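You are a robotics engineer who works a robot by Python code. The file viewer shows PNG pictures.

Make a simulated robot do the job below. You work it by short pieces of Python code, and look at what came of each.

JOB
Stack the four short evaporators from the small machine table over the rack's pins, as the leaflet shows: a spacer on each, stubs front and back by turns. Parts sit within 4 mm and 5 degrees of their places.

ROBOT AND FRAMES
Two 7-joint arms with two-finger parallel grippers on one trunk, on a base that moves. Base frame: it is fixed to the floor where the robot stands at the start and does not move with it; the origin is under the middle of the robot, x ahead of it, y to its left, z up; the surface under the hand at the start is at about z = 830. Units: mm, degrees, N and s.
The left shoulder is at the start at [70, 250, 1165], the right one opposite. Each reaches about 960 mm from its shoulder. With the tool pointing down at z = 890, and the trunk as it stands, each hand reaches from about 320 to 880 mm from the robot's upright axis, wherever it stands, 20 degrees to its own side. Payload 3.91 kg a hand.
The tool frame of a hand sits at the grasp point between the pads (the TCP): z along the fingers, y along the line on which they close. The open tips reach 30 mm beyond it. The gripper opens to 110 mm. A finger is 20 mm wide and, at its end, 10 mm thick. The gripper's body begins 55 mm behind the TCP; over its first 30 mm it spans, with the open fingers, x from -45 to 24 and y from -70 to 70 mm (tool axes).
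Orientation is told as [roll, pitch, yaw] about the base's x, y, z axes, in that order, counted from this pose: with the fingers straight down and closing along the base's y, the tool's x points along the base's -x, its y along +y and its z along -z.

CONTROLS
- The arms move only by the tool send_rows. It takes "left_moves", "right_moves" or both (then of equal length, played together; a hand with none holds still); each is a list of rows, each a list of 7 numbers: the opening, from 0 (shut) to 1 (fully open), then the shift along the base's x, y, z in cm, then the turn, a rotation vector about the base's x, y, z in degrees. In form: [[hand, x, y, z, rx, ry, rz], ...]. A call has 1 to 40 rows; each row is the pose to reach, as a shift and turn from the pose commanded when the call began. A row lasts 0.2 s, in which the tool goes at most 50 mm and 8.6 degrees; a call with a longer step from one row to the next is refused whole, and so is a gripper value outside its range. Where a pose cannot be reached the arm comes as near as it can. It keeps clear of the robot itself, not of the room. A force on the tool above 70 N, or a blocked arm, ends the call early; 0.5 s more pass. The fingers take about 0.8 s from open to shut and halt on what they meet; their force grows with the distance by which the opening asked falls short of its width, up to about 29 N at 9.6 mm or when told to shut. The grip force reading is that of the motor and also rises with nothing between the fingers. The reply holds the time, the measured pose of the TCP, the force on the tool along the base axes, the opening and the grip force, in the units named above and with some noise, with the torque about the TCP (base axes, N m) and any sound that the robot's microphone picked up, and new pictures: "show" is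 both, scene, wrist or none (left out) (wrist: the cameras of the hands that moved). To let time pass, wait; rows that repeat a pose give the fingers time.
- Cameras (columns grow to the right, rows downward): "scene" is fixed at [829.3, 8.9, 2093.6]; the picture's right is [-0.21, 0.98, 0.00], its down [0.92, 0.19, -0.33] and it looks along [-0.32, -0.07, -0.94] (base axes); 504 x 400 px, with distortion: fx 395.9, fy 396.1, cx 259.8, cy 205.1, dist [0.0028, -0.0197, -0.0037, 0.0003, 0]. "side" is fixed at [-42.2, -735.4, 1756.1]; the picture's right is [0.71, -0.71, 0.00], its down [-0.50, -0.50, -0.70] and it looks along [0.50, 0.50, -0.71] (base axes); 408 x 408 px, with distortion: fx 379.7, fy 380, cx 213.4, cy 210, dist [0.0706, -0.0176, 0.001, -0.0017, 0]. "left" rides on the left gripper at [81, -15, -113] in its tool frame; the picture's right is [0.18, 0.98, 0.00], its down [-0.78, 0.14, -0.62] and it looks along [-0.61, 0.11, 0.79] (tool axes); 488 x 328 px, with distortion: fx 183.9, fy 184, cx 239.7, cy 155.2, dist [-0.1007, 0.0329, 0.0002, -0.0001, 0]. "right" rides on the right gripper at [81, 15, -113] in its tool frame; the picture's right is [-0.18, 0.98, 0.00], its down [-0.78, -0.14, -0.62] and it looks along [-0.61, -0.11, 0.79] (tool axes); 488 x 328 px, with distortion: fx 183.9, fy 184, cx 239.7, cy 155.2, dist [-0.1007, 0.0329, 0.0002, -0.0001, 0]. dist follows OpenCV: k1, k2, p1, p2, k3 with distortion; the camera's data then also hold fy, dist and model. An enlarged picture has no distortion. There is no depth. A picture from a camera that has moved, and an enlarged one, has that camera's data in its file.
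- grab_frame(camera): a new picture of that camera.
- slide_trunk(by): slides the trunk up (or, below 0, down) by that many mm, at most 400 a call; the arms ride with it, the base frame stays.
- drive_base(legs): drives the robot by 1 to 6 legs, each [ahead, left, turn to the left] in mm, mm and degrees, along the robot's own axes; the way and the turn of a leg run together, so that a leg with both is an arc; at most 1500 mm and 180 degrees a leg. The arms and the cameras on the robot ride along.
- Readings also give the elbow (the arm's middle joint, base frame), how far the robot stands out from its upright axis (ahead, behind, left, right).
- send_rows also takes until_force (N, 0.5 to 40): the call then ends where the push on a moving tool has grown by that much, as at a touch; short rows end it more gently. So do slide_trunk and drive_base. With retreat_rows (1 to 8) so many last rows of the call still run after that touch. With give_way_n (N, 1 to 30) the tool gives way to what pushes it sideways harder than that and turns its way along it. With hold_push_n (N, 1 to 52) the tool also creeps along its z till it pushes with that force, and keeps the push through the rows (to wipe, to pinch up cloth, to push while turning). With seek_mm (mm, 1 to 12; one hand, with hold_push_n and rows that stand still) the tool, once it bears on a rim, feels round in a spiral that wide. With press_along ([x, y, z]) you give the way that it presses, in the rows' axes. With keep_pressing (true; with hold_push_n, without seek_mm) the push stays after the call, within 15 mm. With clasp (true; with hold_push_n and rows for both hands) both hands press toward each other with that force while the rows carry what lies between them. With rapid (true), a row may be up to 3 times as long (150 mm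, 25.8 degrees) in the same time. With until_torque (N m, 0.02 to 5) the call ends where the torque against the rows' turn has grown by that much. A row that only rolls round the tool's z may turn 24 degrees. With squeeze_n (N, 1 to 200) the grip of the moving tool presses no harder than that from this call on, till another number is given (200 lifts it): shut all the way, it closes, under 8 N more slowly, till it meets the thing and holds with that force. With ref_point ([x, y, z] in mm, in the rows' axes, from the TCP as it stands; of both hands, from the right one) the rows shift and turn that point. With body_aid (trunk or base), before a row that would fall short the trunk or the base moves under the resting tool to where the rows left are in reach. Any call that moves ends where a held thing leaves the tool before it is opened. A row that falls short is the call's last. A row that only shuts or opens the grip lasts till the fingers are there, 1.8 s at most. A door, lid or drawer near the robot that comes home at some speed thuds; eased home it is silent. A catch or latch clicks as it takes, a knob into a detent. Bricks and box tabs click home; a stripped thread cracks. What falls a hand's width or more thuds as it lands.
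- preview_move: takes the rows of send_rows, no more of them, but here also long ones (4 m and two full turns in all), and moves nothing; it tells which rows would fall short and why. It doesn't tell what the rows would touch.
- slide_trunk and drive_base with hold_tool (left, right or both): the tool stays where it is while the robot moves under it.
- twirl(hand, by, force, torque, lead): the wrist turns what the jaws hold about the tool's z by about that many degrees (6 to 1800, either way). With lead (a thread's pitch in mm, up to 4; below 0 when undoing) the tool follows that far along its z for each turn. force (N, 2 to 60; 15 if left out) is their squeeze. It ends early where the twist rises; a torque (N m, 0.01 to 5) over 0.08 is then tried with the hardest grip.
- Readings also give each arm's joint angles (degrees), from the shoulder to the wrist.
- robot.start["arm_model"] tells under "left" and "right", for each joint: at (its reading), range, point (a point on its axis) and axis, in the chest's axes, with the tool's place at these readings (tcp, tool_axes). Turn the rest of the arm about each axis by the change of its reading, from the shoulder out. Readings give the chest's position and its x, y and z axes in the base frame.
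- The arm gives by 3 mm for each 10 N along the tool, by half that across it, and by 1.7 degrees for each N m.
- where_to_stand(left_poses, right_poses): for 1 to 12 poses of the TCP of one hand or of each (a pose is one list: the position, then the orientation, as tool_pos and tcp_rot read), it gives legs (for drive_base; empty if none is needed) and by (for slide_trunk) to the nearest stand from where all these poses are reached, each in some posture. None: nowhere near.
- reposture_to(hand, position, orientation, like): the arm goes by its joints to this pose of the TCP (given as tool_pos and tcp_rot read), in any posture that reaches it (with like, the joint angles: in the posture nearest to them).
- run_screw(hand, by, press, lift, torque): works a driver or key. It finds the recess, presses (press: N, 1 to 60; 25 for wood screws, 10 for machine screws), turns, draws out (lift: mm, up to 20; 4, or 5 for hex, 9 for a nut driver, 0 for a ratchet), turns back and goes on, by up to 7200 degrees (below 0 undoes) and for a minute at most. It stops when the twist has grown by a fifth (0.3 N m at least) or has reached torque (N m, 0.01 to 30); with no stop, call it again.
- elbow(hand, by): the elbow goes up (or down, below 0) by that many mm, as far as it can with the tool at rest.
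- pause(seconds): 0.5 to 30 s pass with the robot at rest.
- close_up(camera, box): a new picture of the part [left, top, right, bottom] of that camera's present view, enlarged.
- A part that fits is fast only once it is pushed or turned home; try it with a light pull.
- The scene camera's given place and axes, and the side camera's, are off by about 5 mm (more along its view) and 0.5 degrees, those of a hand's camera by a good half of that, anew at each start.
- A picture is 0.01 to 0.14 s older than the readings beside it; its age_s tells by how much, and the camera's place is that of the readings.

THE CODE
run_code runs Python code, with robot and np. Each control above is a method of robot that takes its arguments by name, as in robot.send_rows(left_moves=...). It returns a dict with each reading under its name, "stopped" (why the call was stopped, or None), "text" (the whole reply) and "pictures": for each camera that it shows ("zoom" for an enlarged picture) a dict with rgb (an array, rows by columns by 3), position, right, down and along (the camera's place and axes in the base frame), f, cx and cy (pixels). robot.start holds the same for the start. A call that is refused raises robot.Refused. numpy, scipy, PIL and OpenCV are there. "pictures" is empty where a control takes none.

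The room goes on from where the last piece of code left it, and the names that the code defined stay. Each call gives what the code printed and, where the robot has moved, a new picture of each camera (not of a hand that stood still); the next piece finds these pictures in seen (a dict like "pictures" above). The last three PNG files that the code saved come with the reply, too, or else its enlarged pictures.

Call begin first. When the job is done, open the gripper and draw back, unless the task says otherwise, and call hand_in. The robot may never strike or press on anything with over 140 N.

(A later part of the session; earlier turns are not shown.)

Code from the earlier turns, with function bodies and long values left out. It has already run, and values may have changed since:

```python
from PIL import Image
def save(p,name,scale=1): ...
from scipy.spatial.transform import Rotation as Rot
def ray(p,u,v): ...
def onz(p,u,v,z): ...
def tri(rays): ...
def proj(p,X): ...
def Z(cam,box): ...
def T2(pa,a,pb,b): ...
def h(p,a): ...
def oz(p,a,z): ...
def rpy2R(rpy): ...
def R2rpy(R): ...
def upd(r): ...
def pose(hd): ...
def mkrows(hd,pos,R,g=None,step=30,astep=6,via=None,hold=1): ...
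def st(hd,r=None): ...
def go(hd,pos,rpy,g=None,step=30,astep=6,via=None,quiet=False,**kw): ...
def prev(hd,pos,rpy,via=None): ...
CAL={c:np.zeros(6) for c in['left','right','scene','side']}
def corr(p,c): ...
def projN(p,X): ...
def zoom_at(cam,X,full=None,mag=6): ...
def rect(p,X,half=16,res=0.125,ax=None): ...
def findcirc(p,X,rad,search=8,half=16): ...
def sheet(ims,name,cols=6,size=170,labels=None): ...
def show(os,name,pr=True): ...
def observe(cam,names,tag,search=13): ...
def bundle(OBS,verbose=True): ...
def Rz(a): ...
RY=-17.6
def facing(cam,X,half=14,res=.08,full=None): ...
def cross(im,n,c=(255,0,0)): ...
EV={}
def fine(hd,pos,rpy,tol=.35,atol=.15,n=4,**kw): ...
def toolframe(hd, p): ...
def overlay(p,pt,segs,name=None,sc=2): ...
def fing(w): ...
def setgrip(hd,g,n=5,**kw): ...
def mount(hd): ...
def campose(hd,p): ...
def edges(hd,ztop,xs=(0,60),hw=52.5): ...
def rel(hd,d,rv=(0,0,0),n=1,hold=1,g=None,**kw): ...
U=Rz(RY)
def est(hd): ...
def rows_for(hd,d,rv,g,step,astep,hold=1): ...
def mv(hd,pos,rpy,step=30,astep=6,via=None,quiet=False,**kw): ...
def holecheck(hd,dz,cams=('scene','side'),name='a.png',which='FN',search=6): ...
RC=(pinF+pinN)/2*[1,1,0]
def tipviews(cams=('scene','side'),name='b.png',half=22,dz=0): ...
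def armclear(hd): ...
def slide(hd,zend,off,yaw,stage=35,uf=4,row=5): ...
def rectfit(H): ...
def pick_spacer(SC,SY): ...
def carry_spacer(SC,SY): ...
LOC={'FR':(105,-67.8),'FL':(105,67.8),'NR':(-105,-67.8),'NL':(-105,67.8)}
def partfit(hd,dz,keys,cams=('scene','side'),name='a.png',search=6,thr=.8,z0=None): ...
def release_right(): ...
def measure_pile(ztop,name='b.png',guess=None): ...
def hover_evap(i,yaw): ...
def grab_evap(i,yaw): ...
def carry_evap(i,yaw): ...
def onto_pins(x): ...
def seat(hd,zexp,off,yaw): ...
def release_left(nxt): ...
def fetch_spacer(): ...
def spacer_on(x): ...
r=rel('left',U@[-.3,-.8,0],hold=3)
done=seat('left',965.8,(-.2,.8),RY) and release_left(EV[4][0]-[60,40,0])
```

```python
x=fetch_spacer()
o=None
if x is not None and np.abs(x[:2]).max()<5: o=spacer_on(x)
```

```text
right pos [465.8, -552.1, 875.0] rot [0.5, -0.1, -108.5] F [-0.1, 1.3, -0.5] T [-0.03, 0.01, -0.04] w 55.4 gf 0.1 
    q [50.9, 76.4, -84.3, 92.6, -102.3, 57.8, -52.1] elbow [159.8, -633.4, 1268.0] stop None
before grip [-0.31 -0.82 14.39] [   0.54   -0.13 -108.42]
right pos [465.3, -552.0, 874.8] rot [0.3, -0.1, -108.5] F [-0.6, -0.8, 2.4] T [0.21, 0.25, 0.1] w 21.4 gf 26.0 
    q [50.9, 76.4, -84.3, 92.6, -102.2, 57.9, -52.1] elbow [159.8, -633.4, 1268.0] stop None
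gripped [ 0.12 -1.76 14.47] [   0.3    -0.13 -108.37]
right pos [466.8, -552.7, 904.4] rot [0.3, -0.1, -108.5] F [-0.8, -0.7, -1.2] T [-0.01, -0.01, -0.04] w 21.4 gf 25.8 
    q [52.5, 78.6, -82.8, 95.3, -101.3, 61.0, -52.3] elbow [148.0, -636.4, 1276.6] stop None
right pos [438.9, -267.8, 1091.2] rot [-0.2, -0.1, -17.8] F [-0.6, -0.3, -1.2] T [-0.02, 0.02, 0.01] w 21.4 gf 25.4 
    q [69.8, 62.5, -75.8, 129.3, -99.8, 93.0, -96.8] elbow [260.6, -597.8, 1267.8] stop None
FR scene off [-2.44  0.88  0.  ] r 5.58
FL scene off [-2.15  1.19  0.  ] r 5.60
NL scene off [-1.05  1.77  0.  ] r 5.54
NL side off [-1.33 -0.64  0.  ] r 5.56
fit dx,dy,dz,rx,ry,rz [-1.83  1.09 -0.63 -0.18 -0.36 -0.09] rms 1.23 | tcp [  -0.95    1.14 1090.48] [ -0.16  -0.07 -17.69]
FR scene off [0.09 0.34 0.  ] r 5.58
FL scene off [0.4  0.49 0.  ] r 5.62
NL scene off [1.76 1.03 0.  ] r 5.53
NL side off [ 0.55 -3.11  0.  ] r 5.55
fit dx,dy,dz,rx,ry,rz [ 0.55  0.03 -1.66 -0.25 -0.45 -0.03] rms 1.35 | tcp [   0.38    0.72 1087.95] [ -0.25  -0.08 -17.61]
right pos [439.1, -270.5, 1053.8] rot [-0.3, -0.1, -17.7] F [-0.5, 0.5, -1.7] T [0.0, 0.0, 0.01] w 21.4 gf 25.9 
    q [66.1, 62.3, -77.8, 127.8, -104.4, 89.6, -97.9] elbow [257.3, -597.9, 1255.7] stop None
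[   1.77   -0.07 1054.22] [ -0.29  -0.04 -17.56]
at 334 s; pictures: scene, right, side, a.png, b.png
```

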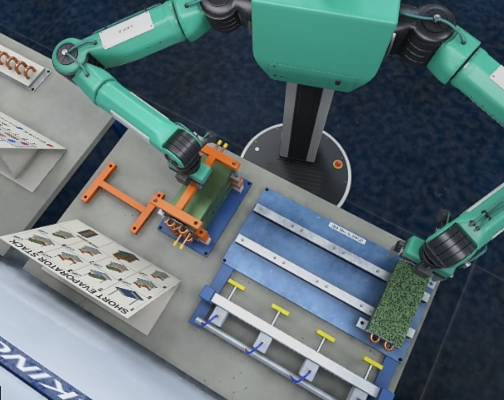

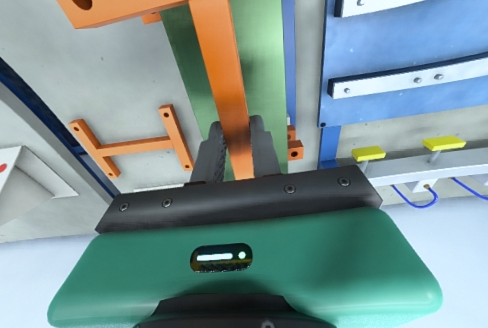

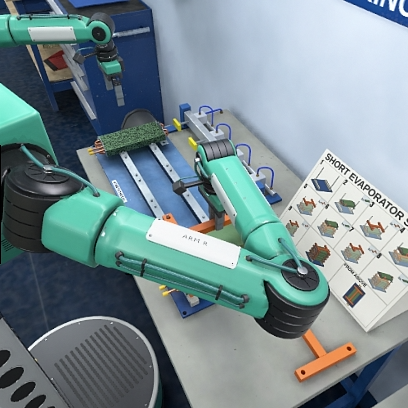

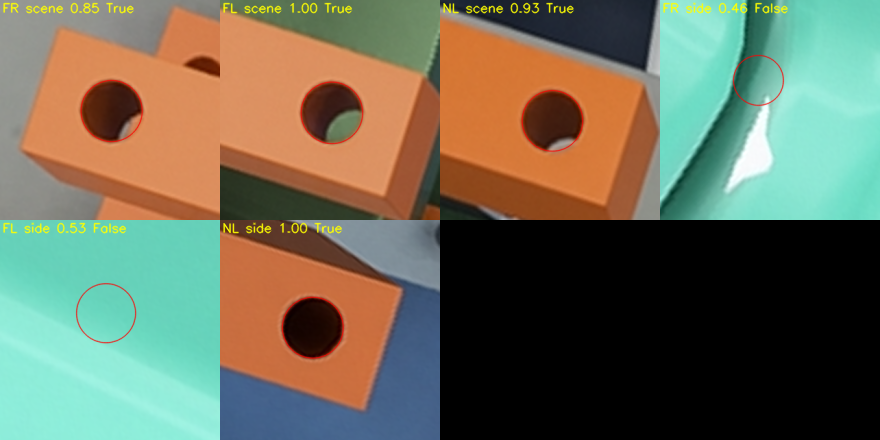

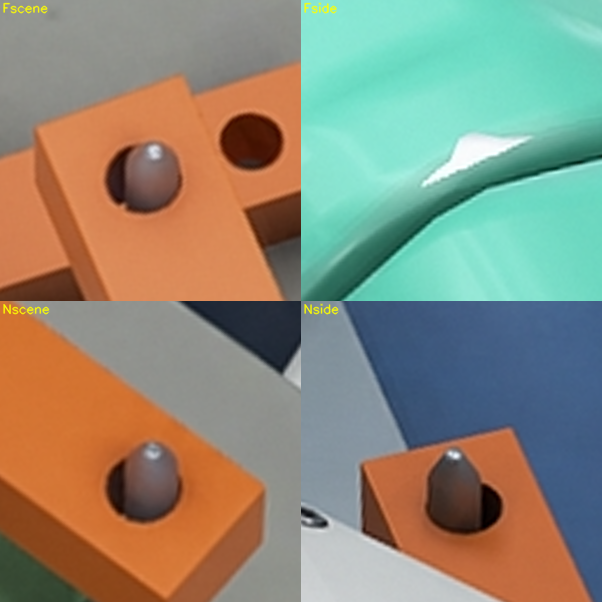

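```python
rel('right',[-1.1,.9,-2])
if seat('right',1005.8,(.4,.4),RY):
    if release_right():
        x=partfit('right',0,LOC,z0=992,thr=.7)
        SC,SY,er=measure_pile(840.6);print(SC,SY,er)
        c=EV[4][0]
        prev('left',[c[0],c[1],1060],[0,0,RY-180],via=[0,0,-180])
```

```text
[  -1.17    0.65 1016.88] [ -0.2   -0.09 -17.68] F [ 0.57  0.18 -1.2 ] T [-0.02  0.    0.01] arm-pin [197, 199] None
[   0.41    0.17 1013.63] [  0.16   0.23 -17.7 ] F [-0.18  0.57 -2.5 ] T [ 0.03  0.04 -0.01] arm-pin [194, 197] None
right pos [439.3, -268.6, 1005.6] rot [0.2, -0.1, -17.8] F [0.5, -0.1, -1.0] T [0.0, 0.15, 0.05] w 21.4 gf 25.0 
    q [61.4, 61.5, -80.3, 125.5, -110.2, 84.8, -98.5] elbow [255.1, -593.5, 1236.2] stop stopped in row 11 (right hand): the force on the tool changed by as much as was asked; the commanded pose now lies on the row's line, as far along as the tool got
touch at [   1.43    0.83 1006.78] expected z 1005.8 [188, 192]
right pos [438.8, -269.0, 1005.1] rot [0.0, 0.4, -17.7] F [-0.1, 0.3, 0.0] T [0.02, 0.02, -0.01] w 49.4 gf 0.1 
    q [61.4, 61.3, -80.3, 125.2, -109.8, 85.1, -98.7] elbow [255.1, -593.5, 1236.2] stop None
right pos [421.2, -520.4, 1139.0] rot [0.1, -0.2, -60.0] F [0.2, 0.8, 0.2] T [-0.01, 0.0, 0.0] w 49.4 gf 0.1 
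    q [65.8, 93.1, -67.0, 116.8, -89.7, 88.1, -96.0] elbow [70.9, -649.3, 1340.4] stop None
FR scene off [0.15 0.03 0.  ] r 5.65
FL scene off [0.26 0.11 0.  ] r 5.57
NR scene off [0.8  0.74 0.  ] r 5.52
NL scene off [1.02 0.63 0.  ] r 5.68
FR side off [0.6  0.32 0.  ] r 5.65
FL side off [0.74 0.1  0.  ] r 5.55
NR side off [1.37 0.3  0.  ] r 5.58
NL side off [1.5 0.4 0. ] r 5.69
fit dx,dy,dz,rx,ry,rz [ 0.79  0.33  0.04 -0.02 -0.06 -0.08] rms 0.98 | tcp [  59.22 -243.   1138.57] [  0.07  -0.16 -59.94]
[array([ 438.84, -431.45,  840.6 ]), array([ 438.53, -429.82,  840.6 ])]
[array([ 566.36, -477.79,  840.6 ]), array([ 566.13, -476.07,  840.6 ])]
[array([ 367.68, -628.6 ,  840.6 ]), array([ 367.03, -626.54,  840.6 ])]
[array([ 495.23, -674.94,  840.6 ]), array([ 494.59, -672.81,  840.6 ])]
[ 466.8  -552.25  840.6 ] -109.92229542155714 0.29580190286557695
every row is in reach
at 348 s; pictures: scene, right, side, a.png, b.png
```

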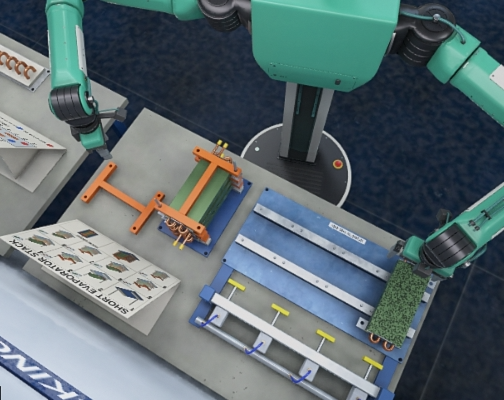

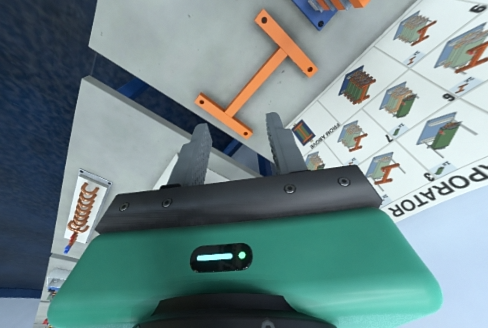

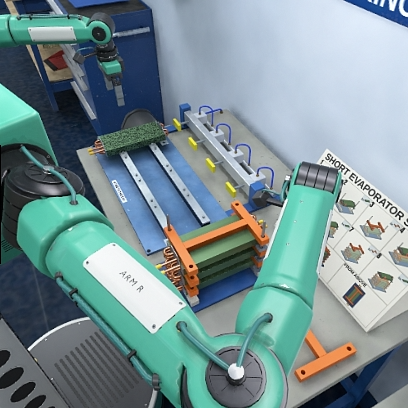

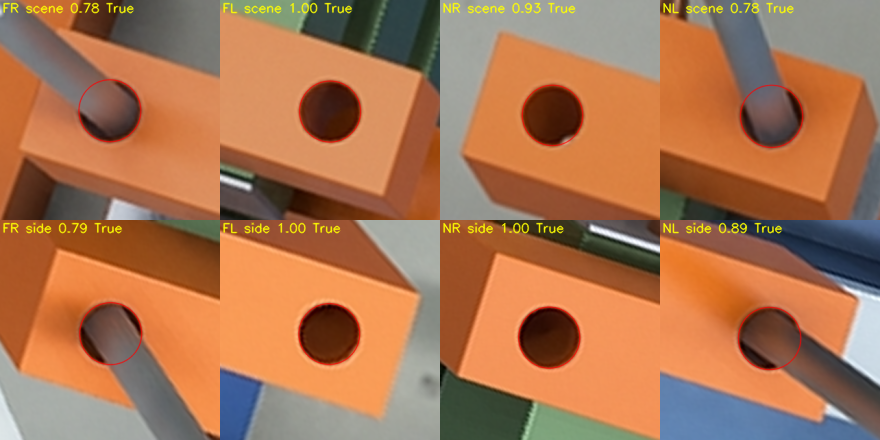

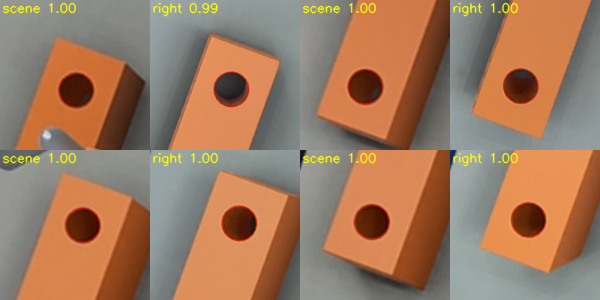

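```python
ok=hover_evap(4,RY-180);print(ok)
e,pos,R=edges('left',890,xs=(0,30,60));print([(a[0],a[1],round(a[2],2)) for a in e]);sheet([a[3] for a in e],'a.png',3,200)
```

```text
left pos [633.9, 386.1, 930.4] rot [0.3, -0.2, 162.6] F [-0.5, 0.8, 0.1] T [0.01, 0.03, -0.01] w 110.1 gf 0.0 
    q [69.1, 51.1, -89.7, 80.1, 79.7, -72.1, -166.9] elbow [319.8, 549.0, 1242.1] stop None
off -1.35 ang -0.14 w 105.3 [-0.6   0.08 65.19] [  0.19  -0.18 162.37]
off -0.70 ang -0.14 w 105.0 [ 0.56  0.64 64.77] [  0.21  -0.09 162.23]
off 0.15 ang 0.33 w 104.9 [ 1.09  1.29 63.98] [  0.27  -0.22 162.87]
True
[(-1, 0, np.float64(-52.3)), (-1, 30, np.float64(-52.2)), (-1, 60, np.float64(-52.0)), (1, 0, np.float64(52.6)), (1, 30, np.float64(52.7)), (1, 60, np.float64(53.0))]
at 359 s; pictures: scene, left, side, a.png
```

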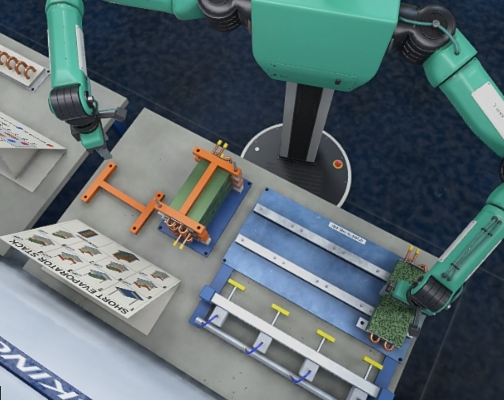

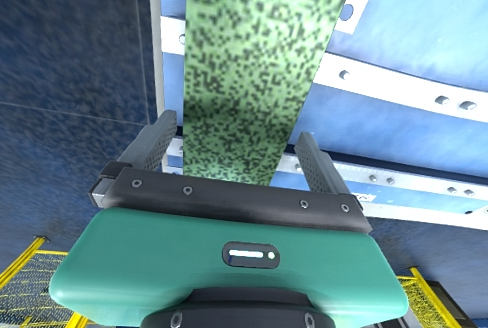

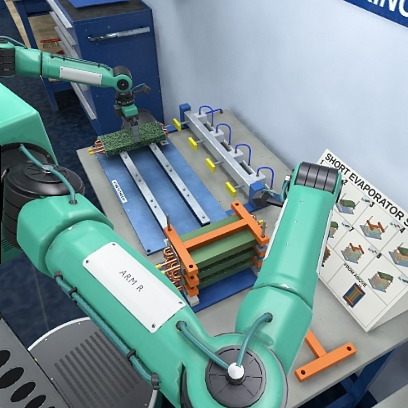

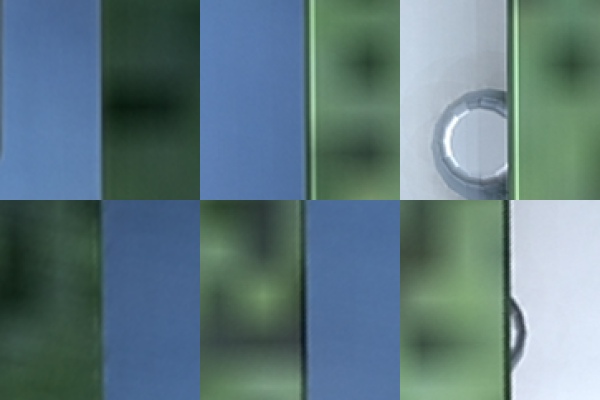

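```python
x=None
if grab_evap(4,RY-180):
    carry_evap(4,RY-180)
    x=partfit('left',-20.3,['FR'])
    e,pos,R=edges('left',est('left')[0][2]+5,xs=(0,75));print([(a[0],a[1],round(a[2],2)) for a in e])
```

```text
left pos [633.6, 384.8, 886.2] rot [0.0, 0.0, 163.1] F [0.2, -0.2, 1.3] T [-0.23, 0.05, 0.06] w 105.7 gf 25.9 
    q [66.8, 48.7, -91.9, 76.0, 79.1, -67.5, -167.1] elbow [327.4, 537.4, 1221.5] stop None
gripped [ 0.06  0.97 20.46] [ -0.04   0.02 162.97]
left pos [634.6, 384.9, 905.9] rot [0.0, 0.0, 163.1] F [-0.4, 0.3, -2.7] T [0.01, 0.0, -0.05] w 105.8 gf 25.9 
    q [68.1, 49.9, -91.2, 78.4, 79.2, -69.5, -166.3] elbow [322.1, 545.4, 1230.3] stop None
left pos [634.6, 386.1, 1111.3] rot [0.1, 0.2, -17.5] F [1.2, 0.2, -3.2] T [-0.01, 0.01, 0.02] w 105.8 gf 26.0 
    q [81.8, 55.7, -82.5, 88.7, 85.3, -90.6, 15.2] elbow [309.3, 568.2, 1302.1] stop None
left pos [436.3, -271.1, 1083.4] rot [-0.1, 0.2, -17.6] F [0.3, 0.1, -3.3] T [0.0, 0.03, 0.0] w 105.8 gf 25.4 
    q [79.5, -18.8, -88.9, 75.1, 79.3, -91.6, 76.0] elbow [434.1, 102.6, 1266.2] stop None
FR scene off [-2.94 -3.06  0.  ] r 5.76
FR side off [-3.19 -4.81  0.  ] r 5.49
fit dx,dy,dz,rx,ry,rz [-2.85 -3.77 -0.74  0.08  0.12 -0.  ] rms 0.73 | tcp [  -0.09   -2.13 1082.68] [ -0.01   0.22 -17.71]
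[(-1, 0, np.float64(-51.9)), (-1, 75, np.float64(-51.8)), (1, 0, np.float64(52.4)), (1, 75, np.float64(52.9))]
at 385 s; pictures: scene, left, side, a.png
```

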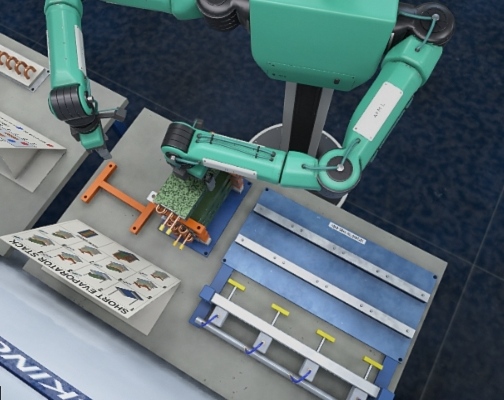

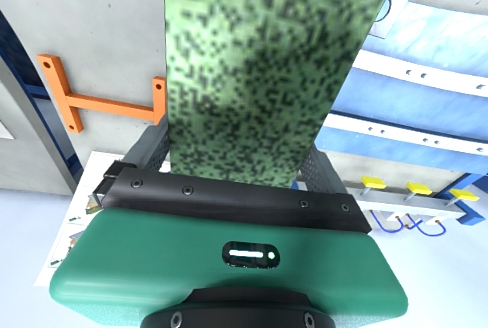

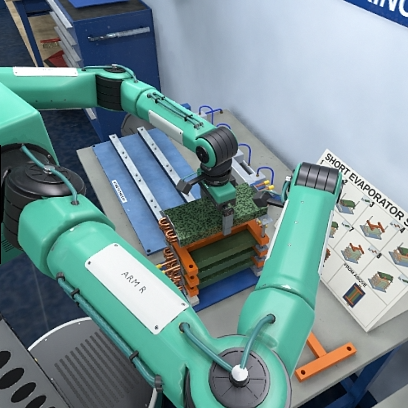

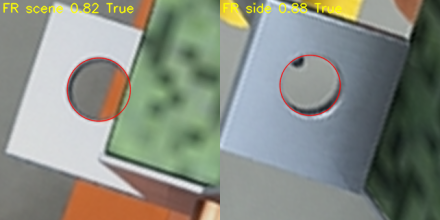

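```python
rel('left',U@[2.3,2.9,-6],[0,-.1,.4],n=2)
x=partfit('left',-20.8,['FR'])
if np.abs(x[:2]).max()<1.5: onto_pins(x)
```

```text
FR scene off [0.36 1.96 0.  ] r 5.78
fit dx,dy,dz,rx,ry,rz [ 0.36  1.96 -0.   -0.   -0.   -0.  ] rms 0.0 | tcp [   2.41    2.18 1075.34] [  0.08   0.33 -17.14]
at 386 s; pictures: scene, left, side, a.png
```

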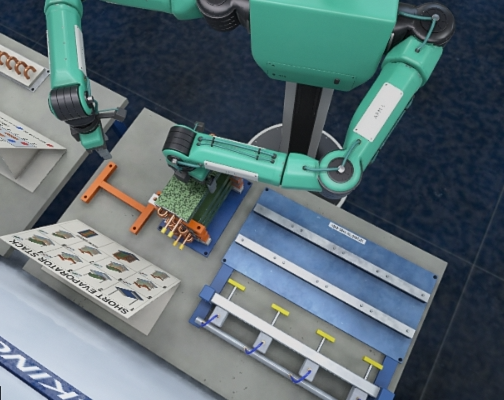

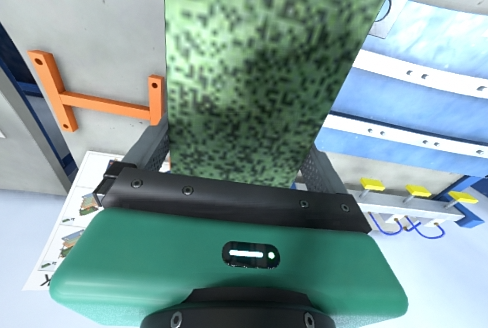

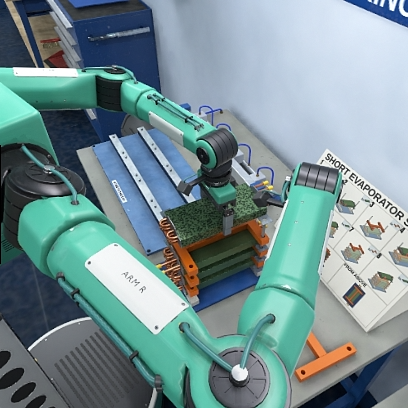

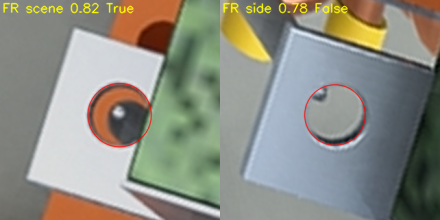

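```python
rel('left',U@[-.3,-1.7,0],[0,-.1,-.05])
x=partfit('left',-20.8,['FR'],thr=.75)
if np.abs(x[:2]).max()<1.5: onto_pins(x)
```

```text
FR scene off [0.6  0.92 0.  ] r 5.79
FR side off [1.14 0.36 0.  ] r 5.52
fit dx,dy,dz,rx,ry,rz [ 0.88  0.65 -0.09  0.01  0.01  0.  ] rms 0.65 | tcp [   2.75    1.36 1075.51] [  0.09   0.38 -17.21]
left pos [438.4, -271.2, 1054.6] rot [0.1, 0.3, -17.0] F [-0.9, 0.2, -3.4] T [-0.02, -0.04, 0.02] w 105.8 gf 25.9 
    q [77.2, -18.6, -90.7, 73.9, 77.5, -89.9, 75.5] elbow [434.8, 102.6, 1251.5] stop None
[   2.07   -0.08 1054.58] [  0.09   0.31 -17.18]
at 390 s; pictures: scene, left, side, a.png, b.png
```

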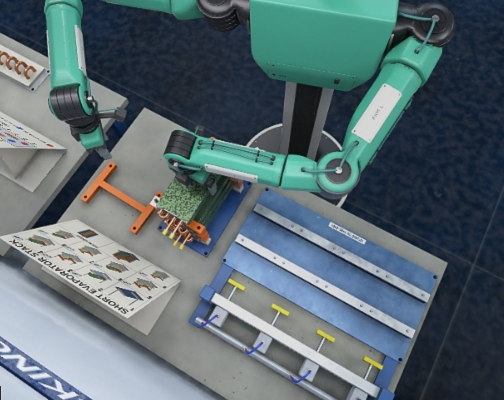

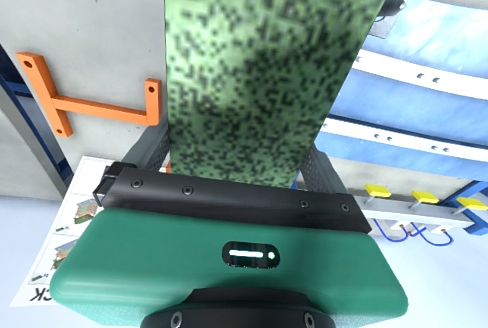

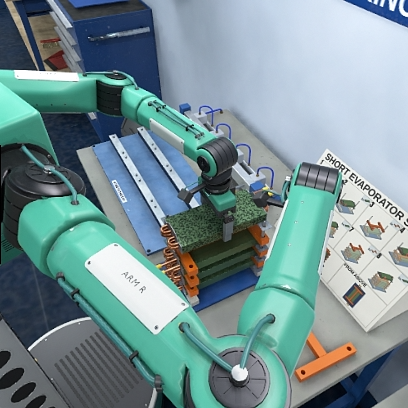

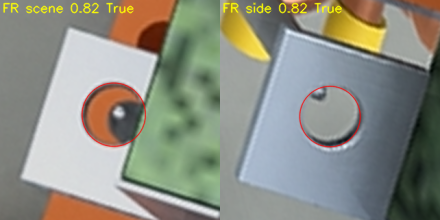

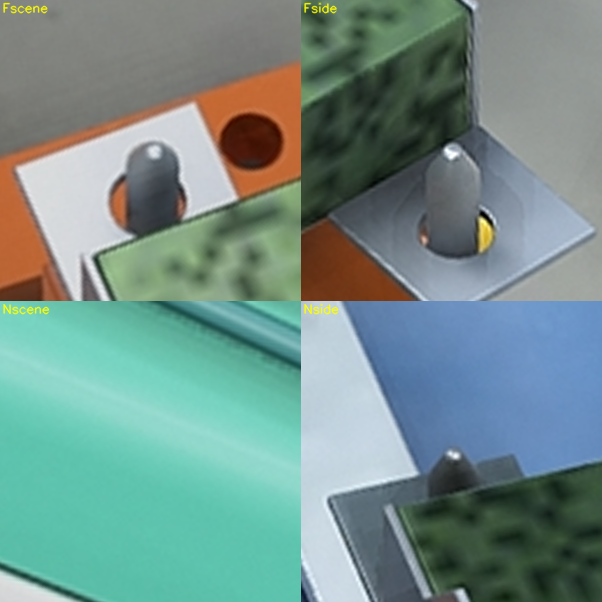

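```python
done=seat('left',1013.6,(1.8,.5),RY+.25) and release_left([520,300,0])
save(Z('side',[155,175,285,305]),'b.png',2)
```

```text
[   1.82    2.15 1020.8 ] [ -0.04  -0.36 -17.22] F [ 0.68  1.16 -3.2 ] T [ 0.01  0.04 -0.02] arm-pin [203, 185] None
left pos [438.6, -268.9, 1015.5] rot [-0.1, -0.1, -17.3] F [1.1, 0.5, -2.5] T [0.16, 0.11, -0.03] w 105.8 gf 25.8 
    q [74.7, -18.6, -94.0, 72.7, 75.6, -86.5, 75.0] elbow [429.0, 102.6, 1235.7] stop stopped in row 10 (left hand): the force on the tool changed by as much as was asked; the commanded pose now lies on the row's line, as far along as the tool got
touch at [   1.07    0.41 1014.97] expected z 1013.6 [199, 180]
left pos [438.6, -268.8, 1015.6] rot [-0.1, -0.1, -17.3] F [-0.5, 0.4, -3.9] T [0.02, -0.02, 0.0] w 105.8 gf 26.4 
    q [74.7, -18.5, -94.0, 72.7, 75.6, -86.5, 75.1] elbow [429.0, 102.6, 1235.7] stop None
left pos [439.2, -268.7, 1013.1] rot [0.0, -0.1, -17.3] F [-0.1, 0.3, -0.4] T [0.0, 0.0, -0.01] w 110.0 gf 0.1 
    q [74.6, -18.7, -94.1, 72.5, 75.6, -86.4, 74.9] elbow [428.0, 103.4, 1233.8] stop None
left pos [526.1, 298.8, 1123.3] rot [-0.2, -0.1, -17.6] F [-0.3, 0.7, 0.7] T [0.06, -0.03, -0.01] w 110.0 gf 0.1 
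    q [80.0, 59.7, -80.5, 114.0, 85.6, -92.5, 36.1] elbow [285.7, 586.4, 1298.9] stop None
at 404 s; pictures: scene, left, side, b.png
```

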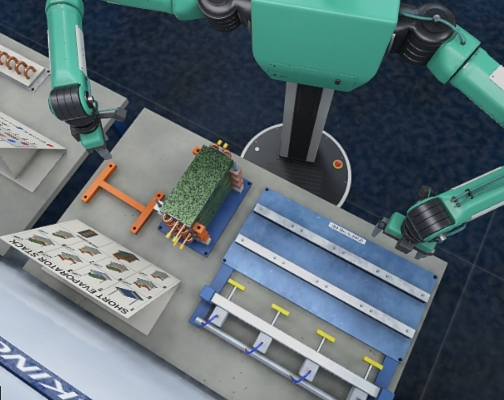

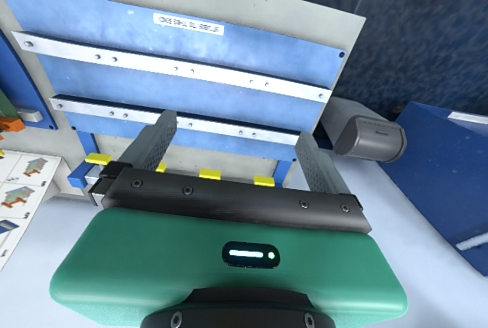

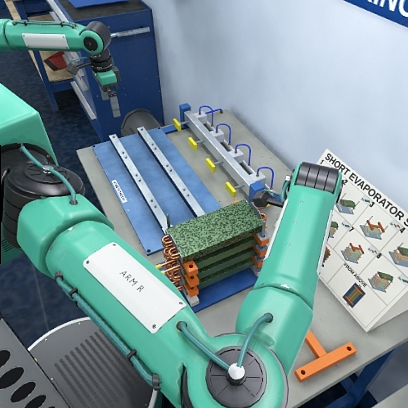

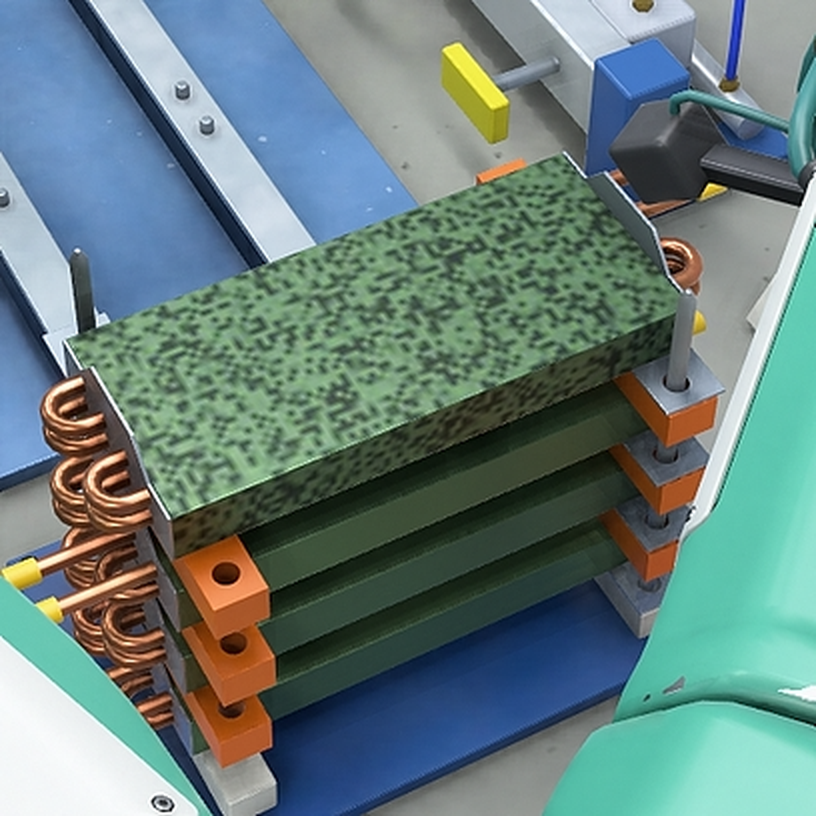

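```python
x=fetch_spacer()
if x is not None and np.abs(x[:2]).max()<5:
    rel('right',U@[-x[0],-x[1],1087-est('right')[0][2]],[0,0,-x[5]*.8],n=2)
    for k in range(3):
        x=partfit('right',-13.3,['FR','FL','NL'])
        rel('right',U@[-x[0]*.7-.3,-x[1]*.7+.3,0],[0,0,-x[5]*.5])
        if np.abs(x[:2]).max()<1.3 and abs(x[5])<.4:
            r=rel('right',[0,0,-25],n=12,until_force=3);st('right');pos,R=est('right');print(U.T@(pos-RC),R2rpy(R))
            tipviews();break
```

```text
right pos [469.3, -551.5, 853.9] rot [-0.1, -0.1, -110.2] F [-0.1, 0.3, 0.3] T [0.04, 0.02, 0.04] w 55.6 gf 0.1 
    q [47.5, 74.2, -81.7, 89.8, -102.6, 57.5, -51.4] elbow [163.9, -630.4, 1250.2] stop None
before grip [-0.77  0.62 13.66] [  -0.12   -0.09 -110.06]
right pos [469.2, -551.2, 853.5] rot [0.0, 0.2, -109.8] F [0.8, -0.1, 0.0] T [-0.02, -0.1, 0.02] w 21.2 gf 25.5 
    q [47.3, 74.3, -81.6, 89.8, -102.4, 57.1, -51.9] elbow [163.9, -630.4, 1250.2] stop None
gripped [-0.64  0.67 13.44] [   0.      0.14 -109.68]
right pos [467.7, -550.9, 885.3] rot [-0.1, 0.1, -109.8] F [-0.1, -0.1, -0.9] T [-0.02, -0.01, -0.02] w 21.2 gf 25.2 
    q [48.9, 76.8, -80.3, 93.2, -101.7, 60.3, -51.5] elbow [155.3, -636.2, 1263.5] stop None
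right pos [439.1, -270.5, 1092.7] rot [-0.3, -0.2, -17.9] F [-0.3, -0.3, -1.1] T [0.0, -0.03, 0.0] w 21.2 gf 25.1 
    q [68.3, 62.2, -73.0, 129.1, -99.5, 94.6, -97.2] elbow [260.0, -595.5, 1256.8] stop None
FR scene off [ 1.7  -0.49  0.  ] r 5.56
FL scene off [ 2.23 -0.29  0.  ] r 5.59
NL scene off [3.59 1.15 0.  ] r 5.54
NL side off [ 3.06 -1.48  0.  ] r 5.56
fit dx,dy,dz,rx,ry,rz [ 2.46  0.04 -0.72 -0.15 -0.43 -0.27] rms 1.23 | tcp [   2.64    0.31 1092.78] [ -0.3   -0.14 -17.74]
FR scene off [-1.44 -1.07  0.  ] r 5.57
FL scene off [-1.8  -0.61  0.  ] r 5.59
NL scene off [-0.88 -0.67  0.  ] r 5.53
NL side off [ 0.26 -0.74  0.  ] r 5.59
fit dx,dy,dz,rx,ry,rz [-0.81 -0.54  0.85 -0.06 -0.29  0.06] rms 1.42 | tcp [  -2.05   -0.23 1086.06] [ -0.31   0.   -17.25]
right pos [437.1, -268.9, 1077.3] rot [-0.3, -0.1, -17.4] F [0.3, -0.5, -1.5] T [0.0, -0.02, 0.0] w 21.2 gf 24.9 
    q [66.7, 62.2, -73.8, 128.9, -101.4, 93.4, -97.8] elbow [257.5, -595.0, 1251.6] stop stopped in row 6 (right hand): the force on the tool changed by as much as was asked; the commanded pose now lies on the row's line, as far along as the tool got
[  -0.45    0.72 1077.18] [ -0.32  -0.03 -17.27]
at 427 s; pictures: scene, right, side, a.png, b.png
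```

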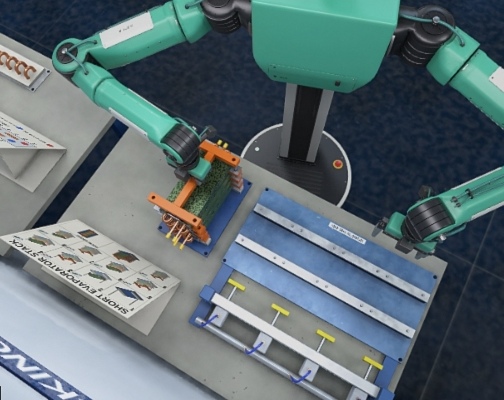

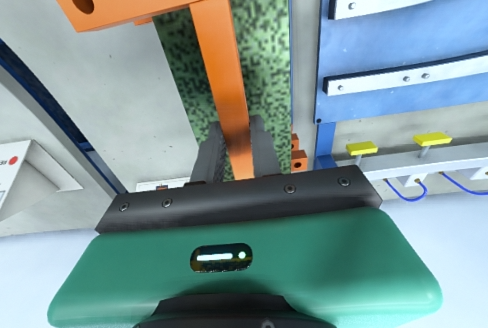

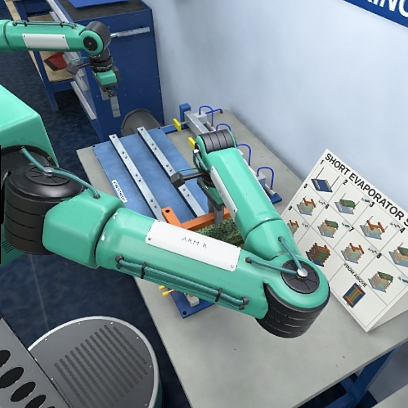

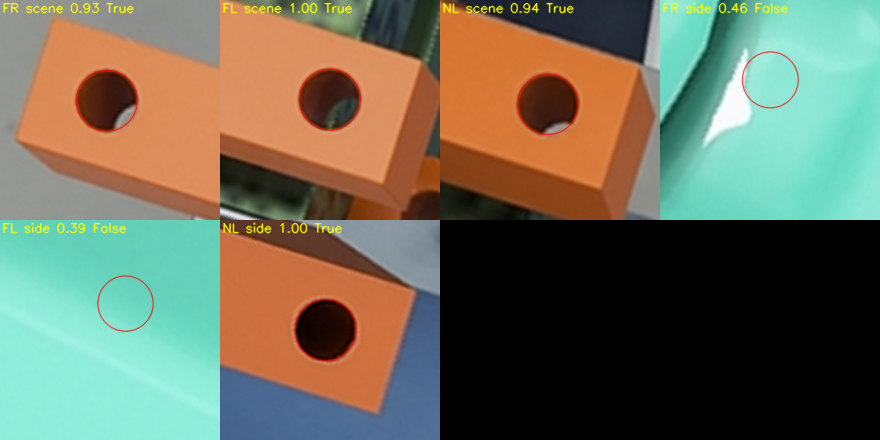

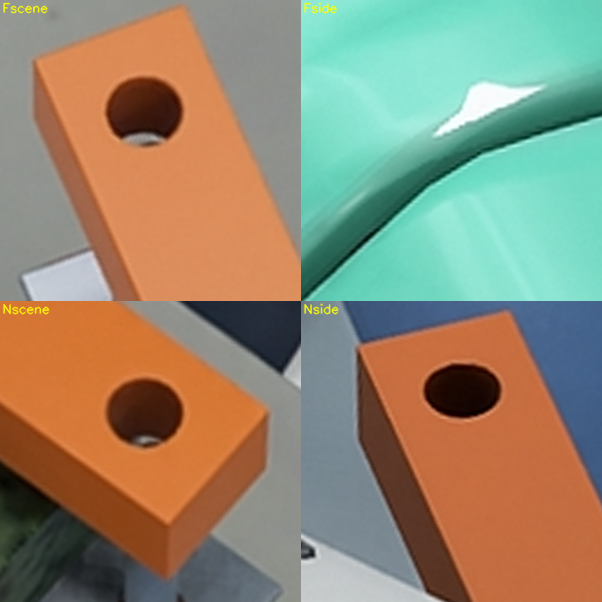

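```python
rel('right',[-.8,.8,0])
r=rel('right',[0,0,-14],n=8,until_force=3);st('right');pos,R=est('right');print(U.T@(pos-RC),R2rpy(R))
tipviews()
if not r['stopped']:
    r=rel('right',[0,0,-14],n=14,until_force=3);st('right');pos,R=est('right');print(U.T@(pos-RC),R2rpy(R))
    x=partfit('right',0,['FR','FL','NL'],z0=1039,thr=.7)
```

```text
right pos [436.4, -268.9, 1065.3] rot [-0.3, -0.1, -17.4] F [-0.3, 0.1, -1.6] T [0.0, 0.0, 0.03] w 21.2 gf 25.3 
    q [65.3, 62.0, -74.6, 128.8, -103.2, 92.1, -97.7] elbow [257.9, -594.5, 1249.9] stop None
[  -2.21    0.81 1064.67] [ -0.34  -0.01 -17.21]
right pos [436.4, -267.8, 1051.8] rot [-0.1, 0.1, -17.5] F [0.6, -0.9, 0.4] T [0.1, 0.08, -0.06] w 21.2 gf 25.6 
    q [64.1, 61.8, -75.2, 128.2, -104.6, 91.0, -98.0] elbow [258.7, -594.9, 1243.2] stop stopped in row 14 (right hand): the force on the tool changed by as much as was asked; the commanded pose now lies on the row's line, as far along as the tool got
[  -1.73    1.67 1052.48] [ -0.19   0.12 -17.33]
FR scene off [-0.66  1.18  0.  ] r 5.67
FL scene off [-1.13  1.49  0.  ] r 5.57
NL scene off [-0.27  1.03  0.  ] r 5.72
NL side off [0.28 0.61 0.  ] r 5.69
fit dx,dy,dz,rx,ry,rz [-0.29  1.26  0.38 -0.07 -0.24  0.15] rms 1.09 | tcp [  -1.73    1.67 1052.48] [ -0.19   0.12 -17.33]
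at 433 s; pictures: scene, right, side, b.png, a.png
```

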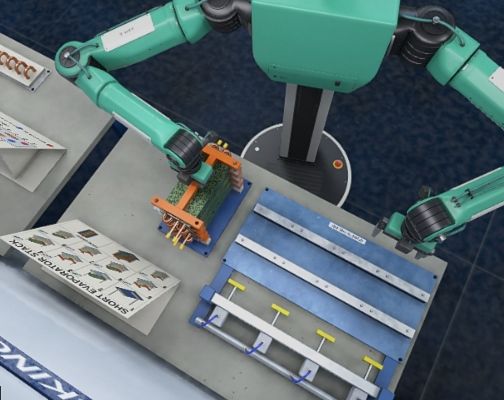

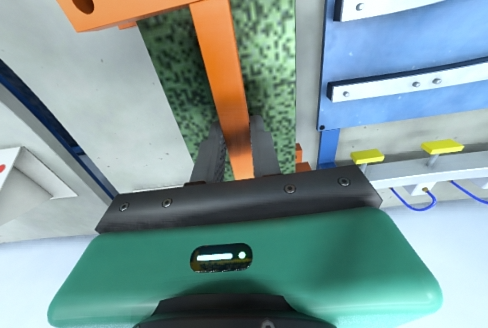

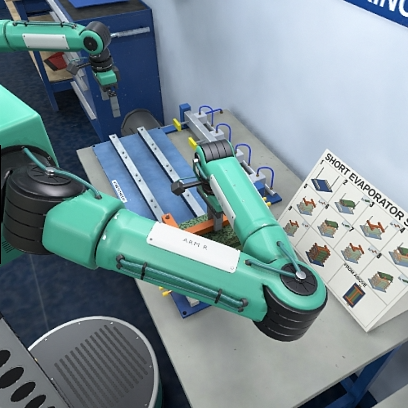

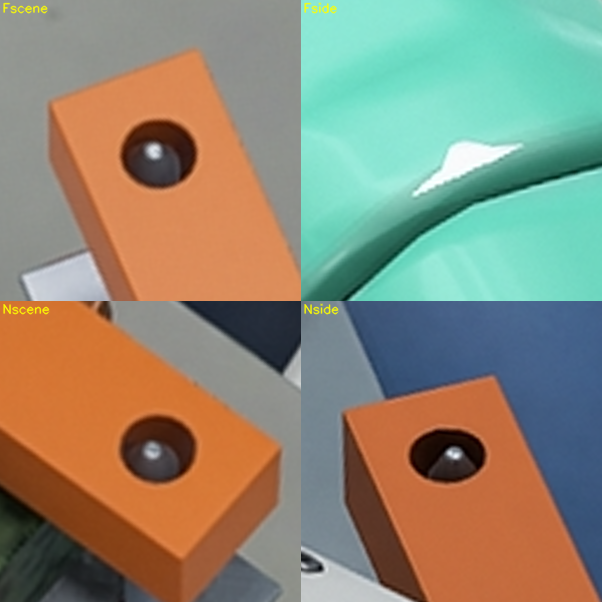

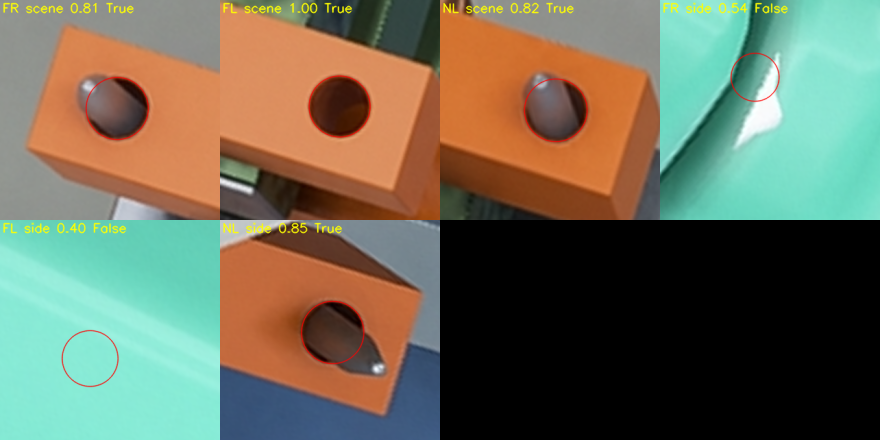

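```python
if release_right():
    x=partfit('right',0,LOC,z0=1039,thr=.7,name='x.png')
    mv('right',[400,-540,1180],[0,0,-60],g=1.0)
    mv('left',[430,60,1080],[0,0,-107.6])
    full=robot.grab_frame(camera='left')['pictures']['left'];fc=corr(full,CAL['left'])
    uv=np.array([proj(fc,RC+U@[a,b,z]) for a in(-190,190) for b in(-80,80) for z in(830,1055)]);print(uv.min(0),uv.max(0))
    lo=np.maximum(uv.min(0),0);hi=np.minimum(uv.max(0),[488,328])
    p=Z('left',[*lo,*hi]);Image.fromarray(p['rgb'][::-1,::-1].astype(np.uint8)).resize((976,656),Image.LANCZOS).save('a.png')
    save(Z('scene',[140,130,265,260]),'b.png',2)
    save(Z('side',[150,175,285,310]),'c.png',2)
```

```text
right pos [436.5, -267.9, 1052.1] rot [-0.1, 0.1, -17.5] F [0.2, -0.3, 0.2] T [0.0, 0.01, 0.03] w 49.3 gf 0.0 
    q [64.1, 61.8, -75.2, 128.1, -104.5, 91.1, -98.0] elbow [258.7, -594.9, 1243.2] stop None
right pos [418.7, -517.7, 1140.2] rot [0.0, -0.1, -60.2] F [0.3, 0.3, 0.4] T [-0.03, 0.01, -0.03] w 49.3 gf 0.1 
    q [64.6, 93.3, -65.0, 117.2, -89.1, 89.0, -95.6] elbow [68.4, -647.7, 1338.6] stop None
FR scene off [-0.64  1.29  0.  ] r 5.65
FL scene off [-1.2   1.41  0.  ] r 5.56
NR scene off [0.06 1.17 0.  ] r 5.52
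NL scene off [-0.38  0.93  0.  ] r 5.71
FR side off [0.   1.41 0.  ] r 5.69
FL side off [-0.6   1.13  0.  ] r 5.55
NR side off [0.74 0.64 0.  ] r 5.60
NL side off [0.23 0.59 0.  ] r 5.68
fit dx,dy,dz,rx,ry,rz [-0.23  1.09 -0.01 -0.03 -0.04  0.17] rms 1.13 | tcp [  56.48 -243.31 1140.26] [ -0.03  -0.14 -60.1 ]
right pos [401.8, -538.4, 1181.0] rot [-0.1, -0.1, -60.2] F [0.4, 0.0, -0.4] T [0.01, 0.0, -0.02] w 110.2 gf 0.0 
    q [66.6, 96.9, -61.7, 116.7, -85.4, 93.2, -99.2] elbow [45.5, -649.9, 1351.5] stop None
left pos [428.2, 59.0, 1080.9] rot [-0.2, -0.1, -107.6] F [0.2, 0.1, -0.1] T [0.01, 0.0, 0.02] w 110.0 gf 0.1 
    q [79.4, 29.8, -88.1, 122.3, 80.5, -92.1, -15.3] elbow [423.2, 430.3, 1262.7] stop None
[165.64 158.48] [368.57 285.69]
at 445 s; pictures: scene, right, left, side, a.png, b.png, c.png
```

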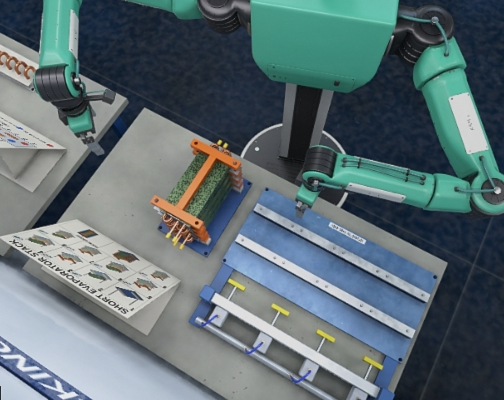

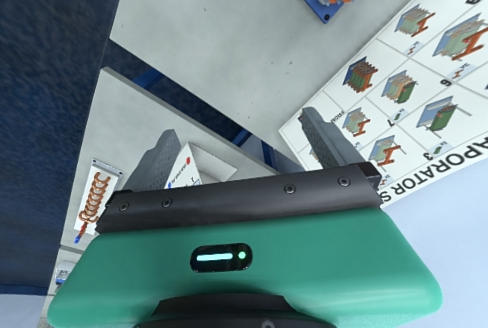

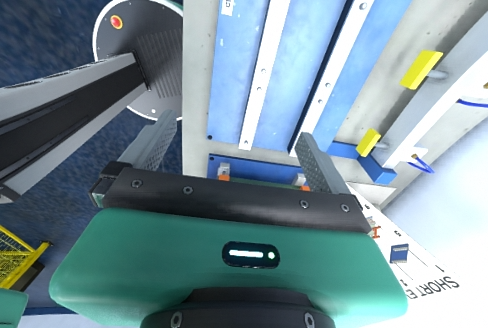

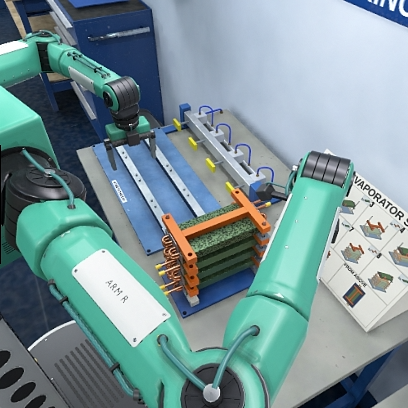

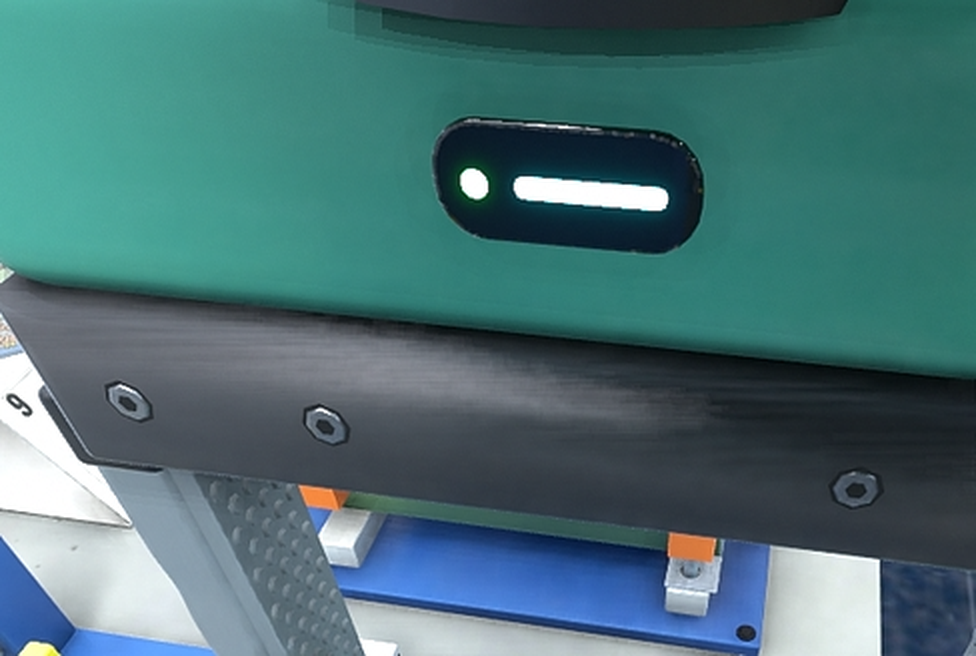

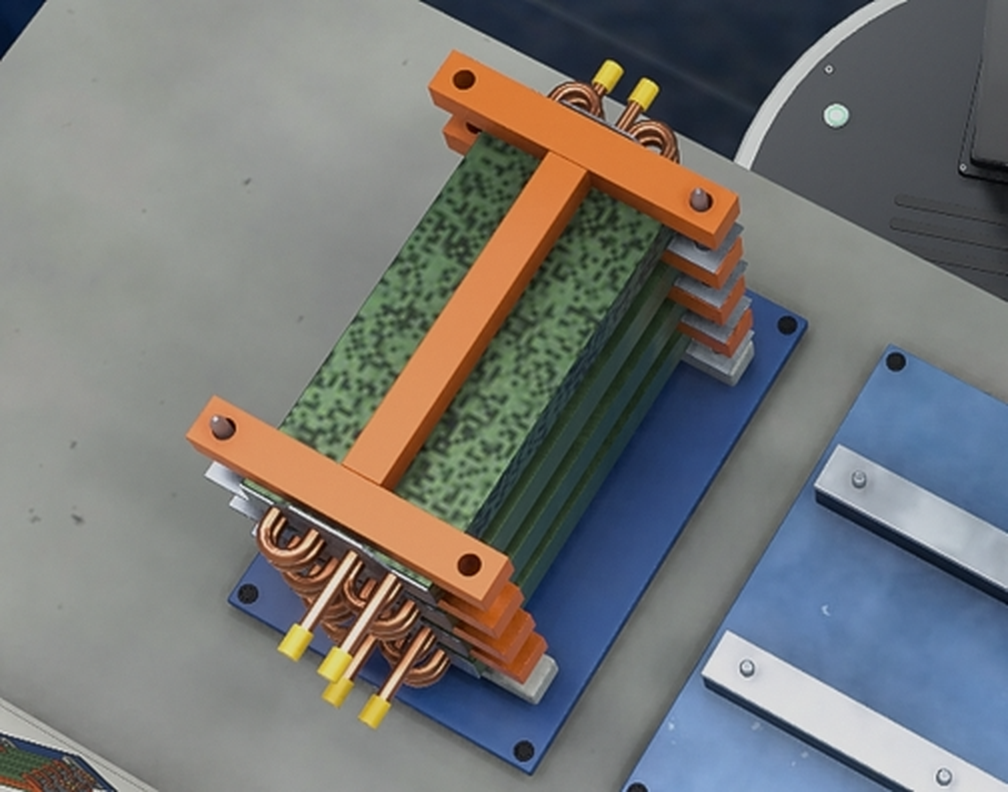

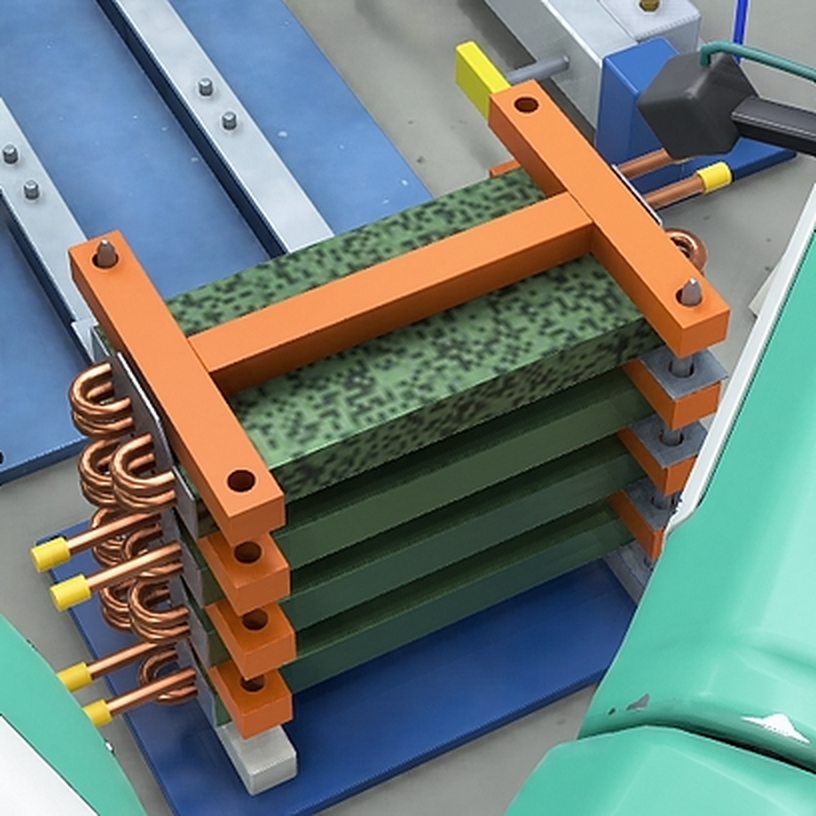

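```python
Rt=Rot.from_rotvec(U@[-38,0,0],degrees=True).as_matrix()@rpy2R([0,0,-107.6])
mv('left',[450,20,1040],Rt)
full=robot.grab_frame(camera='left')['pictures']['left'];fc=corr(full,CAL['left'])
uv=np.array([proj(fc,RC+U@[a,b,z]) for a in(-190,190) for b in(-80,80) for z in(830,1055)])
lo=np.maximum(uv.min(0),0);hi=np.minimum(uv.max(0),[488,328])
p=Z('left',[*lo,*hi]);Image.fromarray(p['rgb'][::-1,::-1].astype(np.uint8)).resize((976,656),Image.LANCZOS).save('a.png')
p=Z('scene',[15,218,150,305]);Image.fromarray(p['rgb'][::-1,::-1].astype(np.uint8)).resize((1260,990),Image.LANCZOS).save('b.png')
```

```text
left pos [452.1, 18.8, 1039.3] rot [0.5, -38.1, -107.6] F [0.4, -0.8, 0.5] T [0.01, 0.0, 0.01] w 110.0 gf 0.0 
    q [61.1, 38.0, -77.5, 114.5, 89.7, -62.5, -39.2] elbow [356.9, 481.1, 1171.4] stop None
at 448 s; pictures: scene, left, side, a.png, b.png
```

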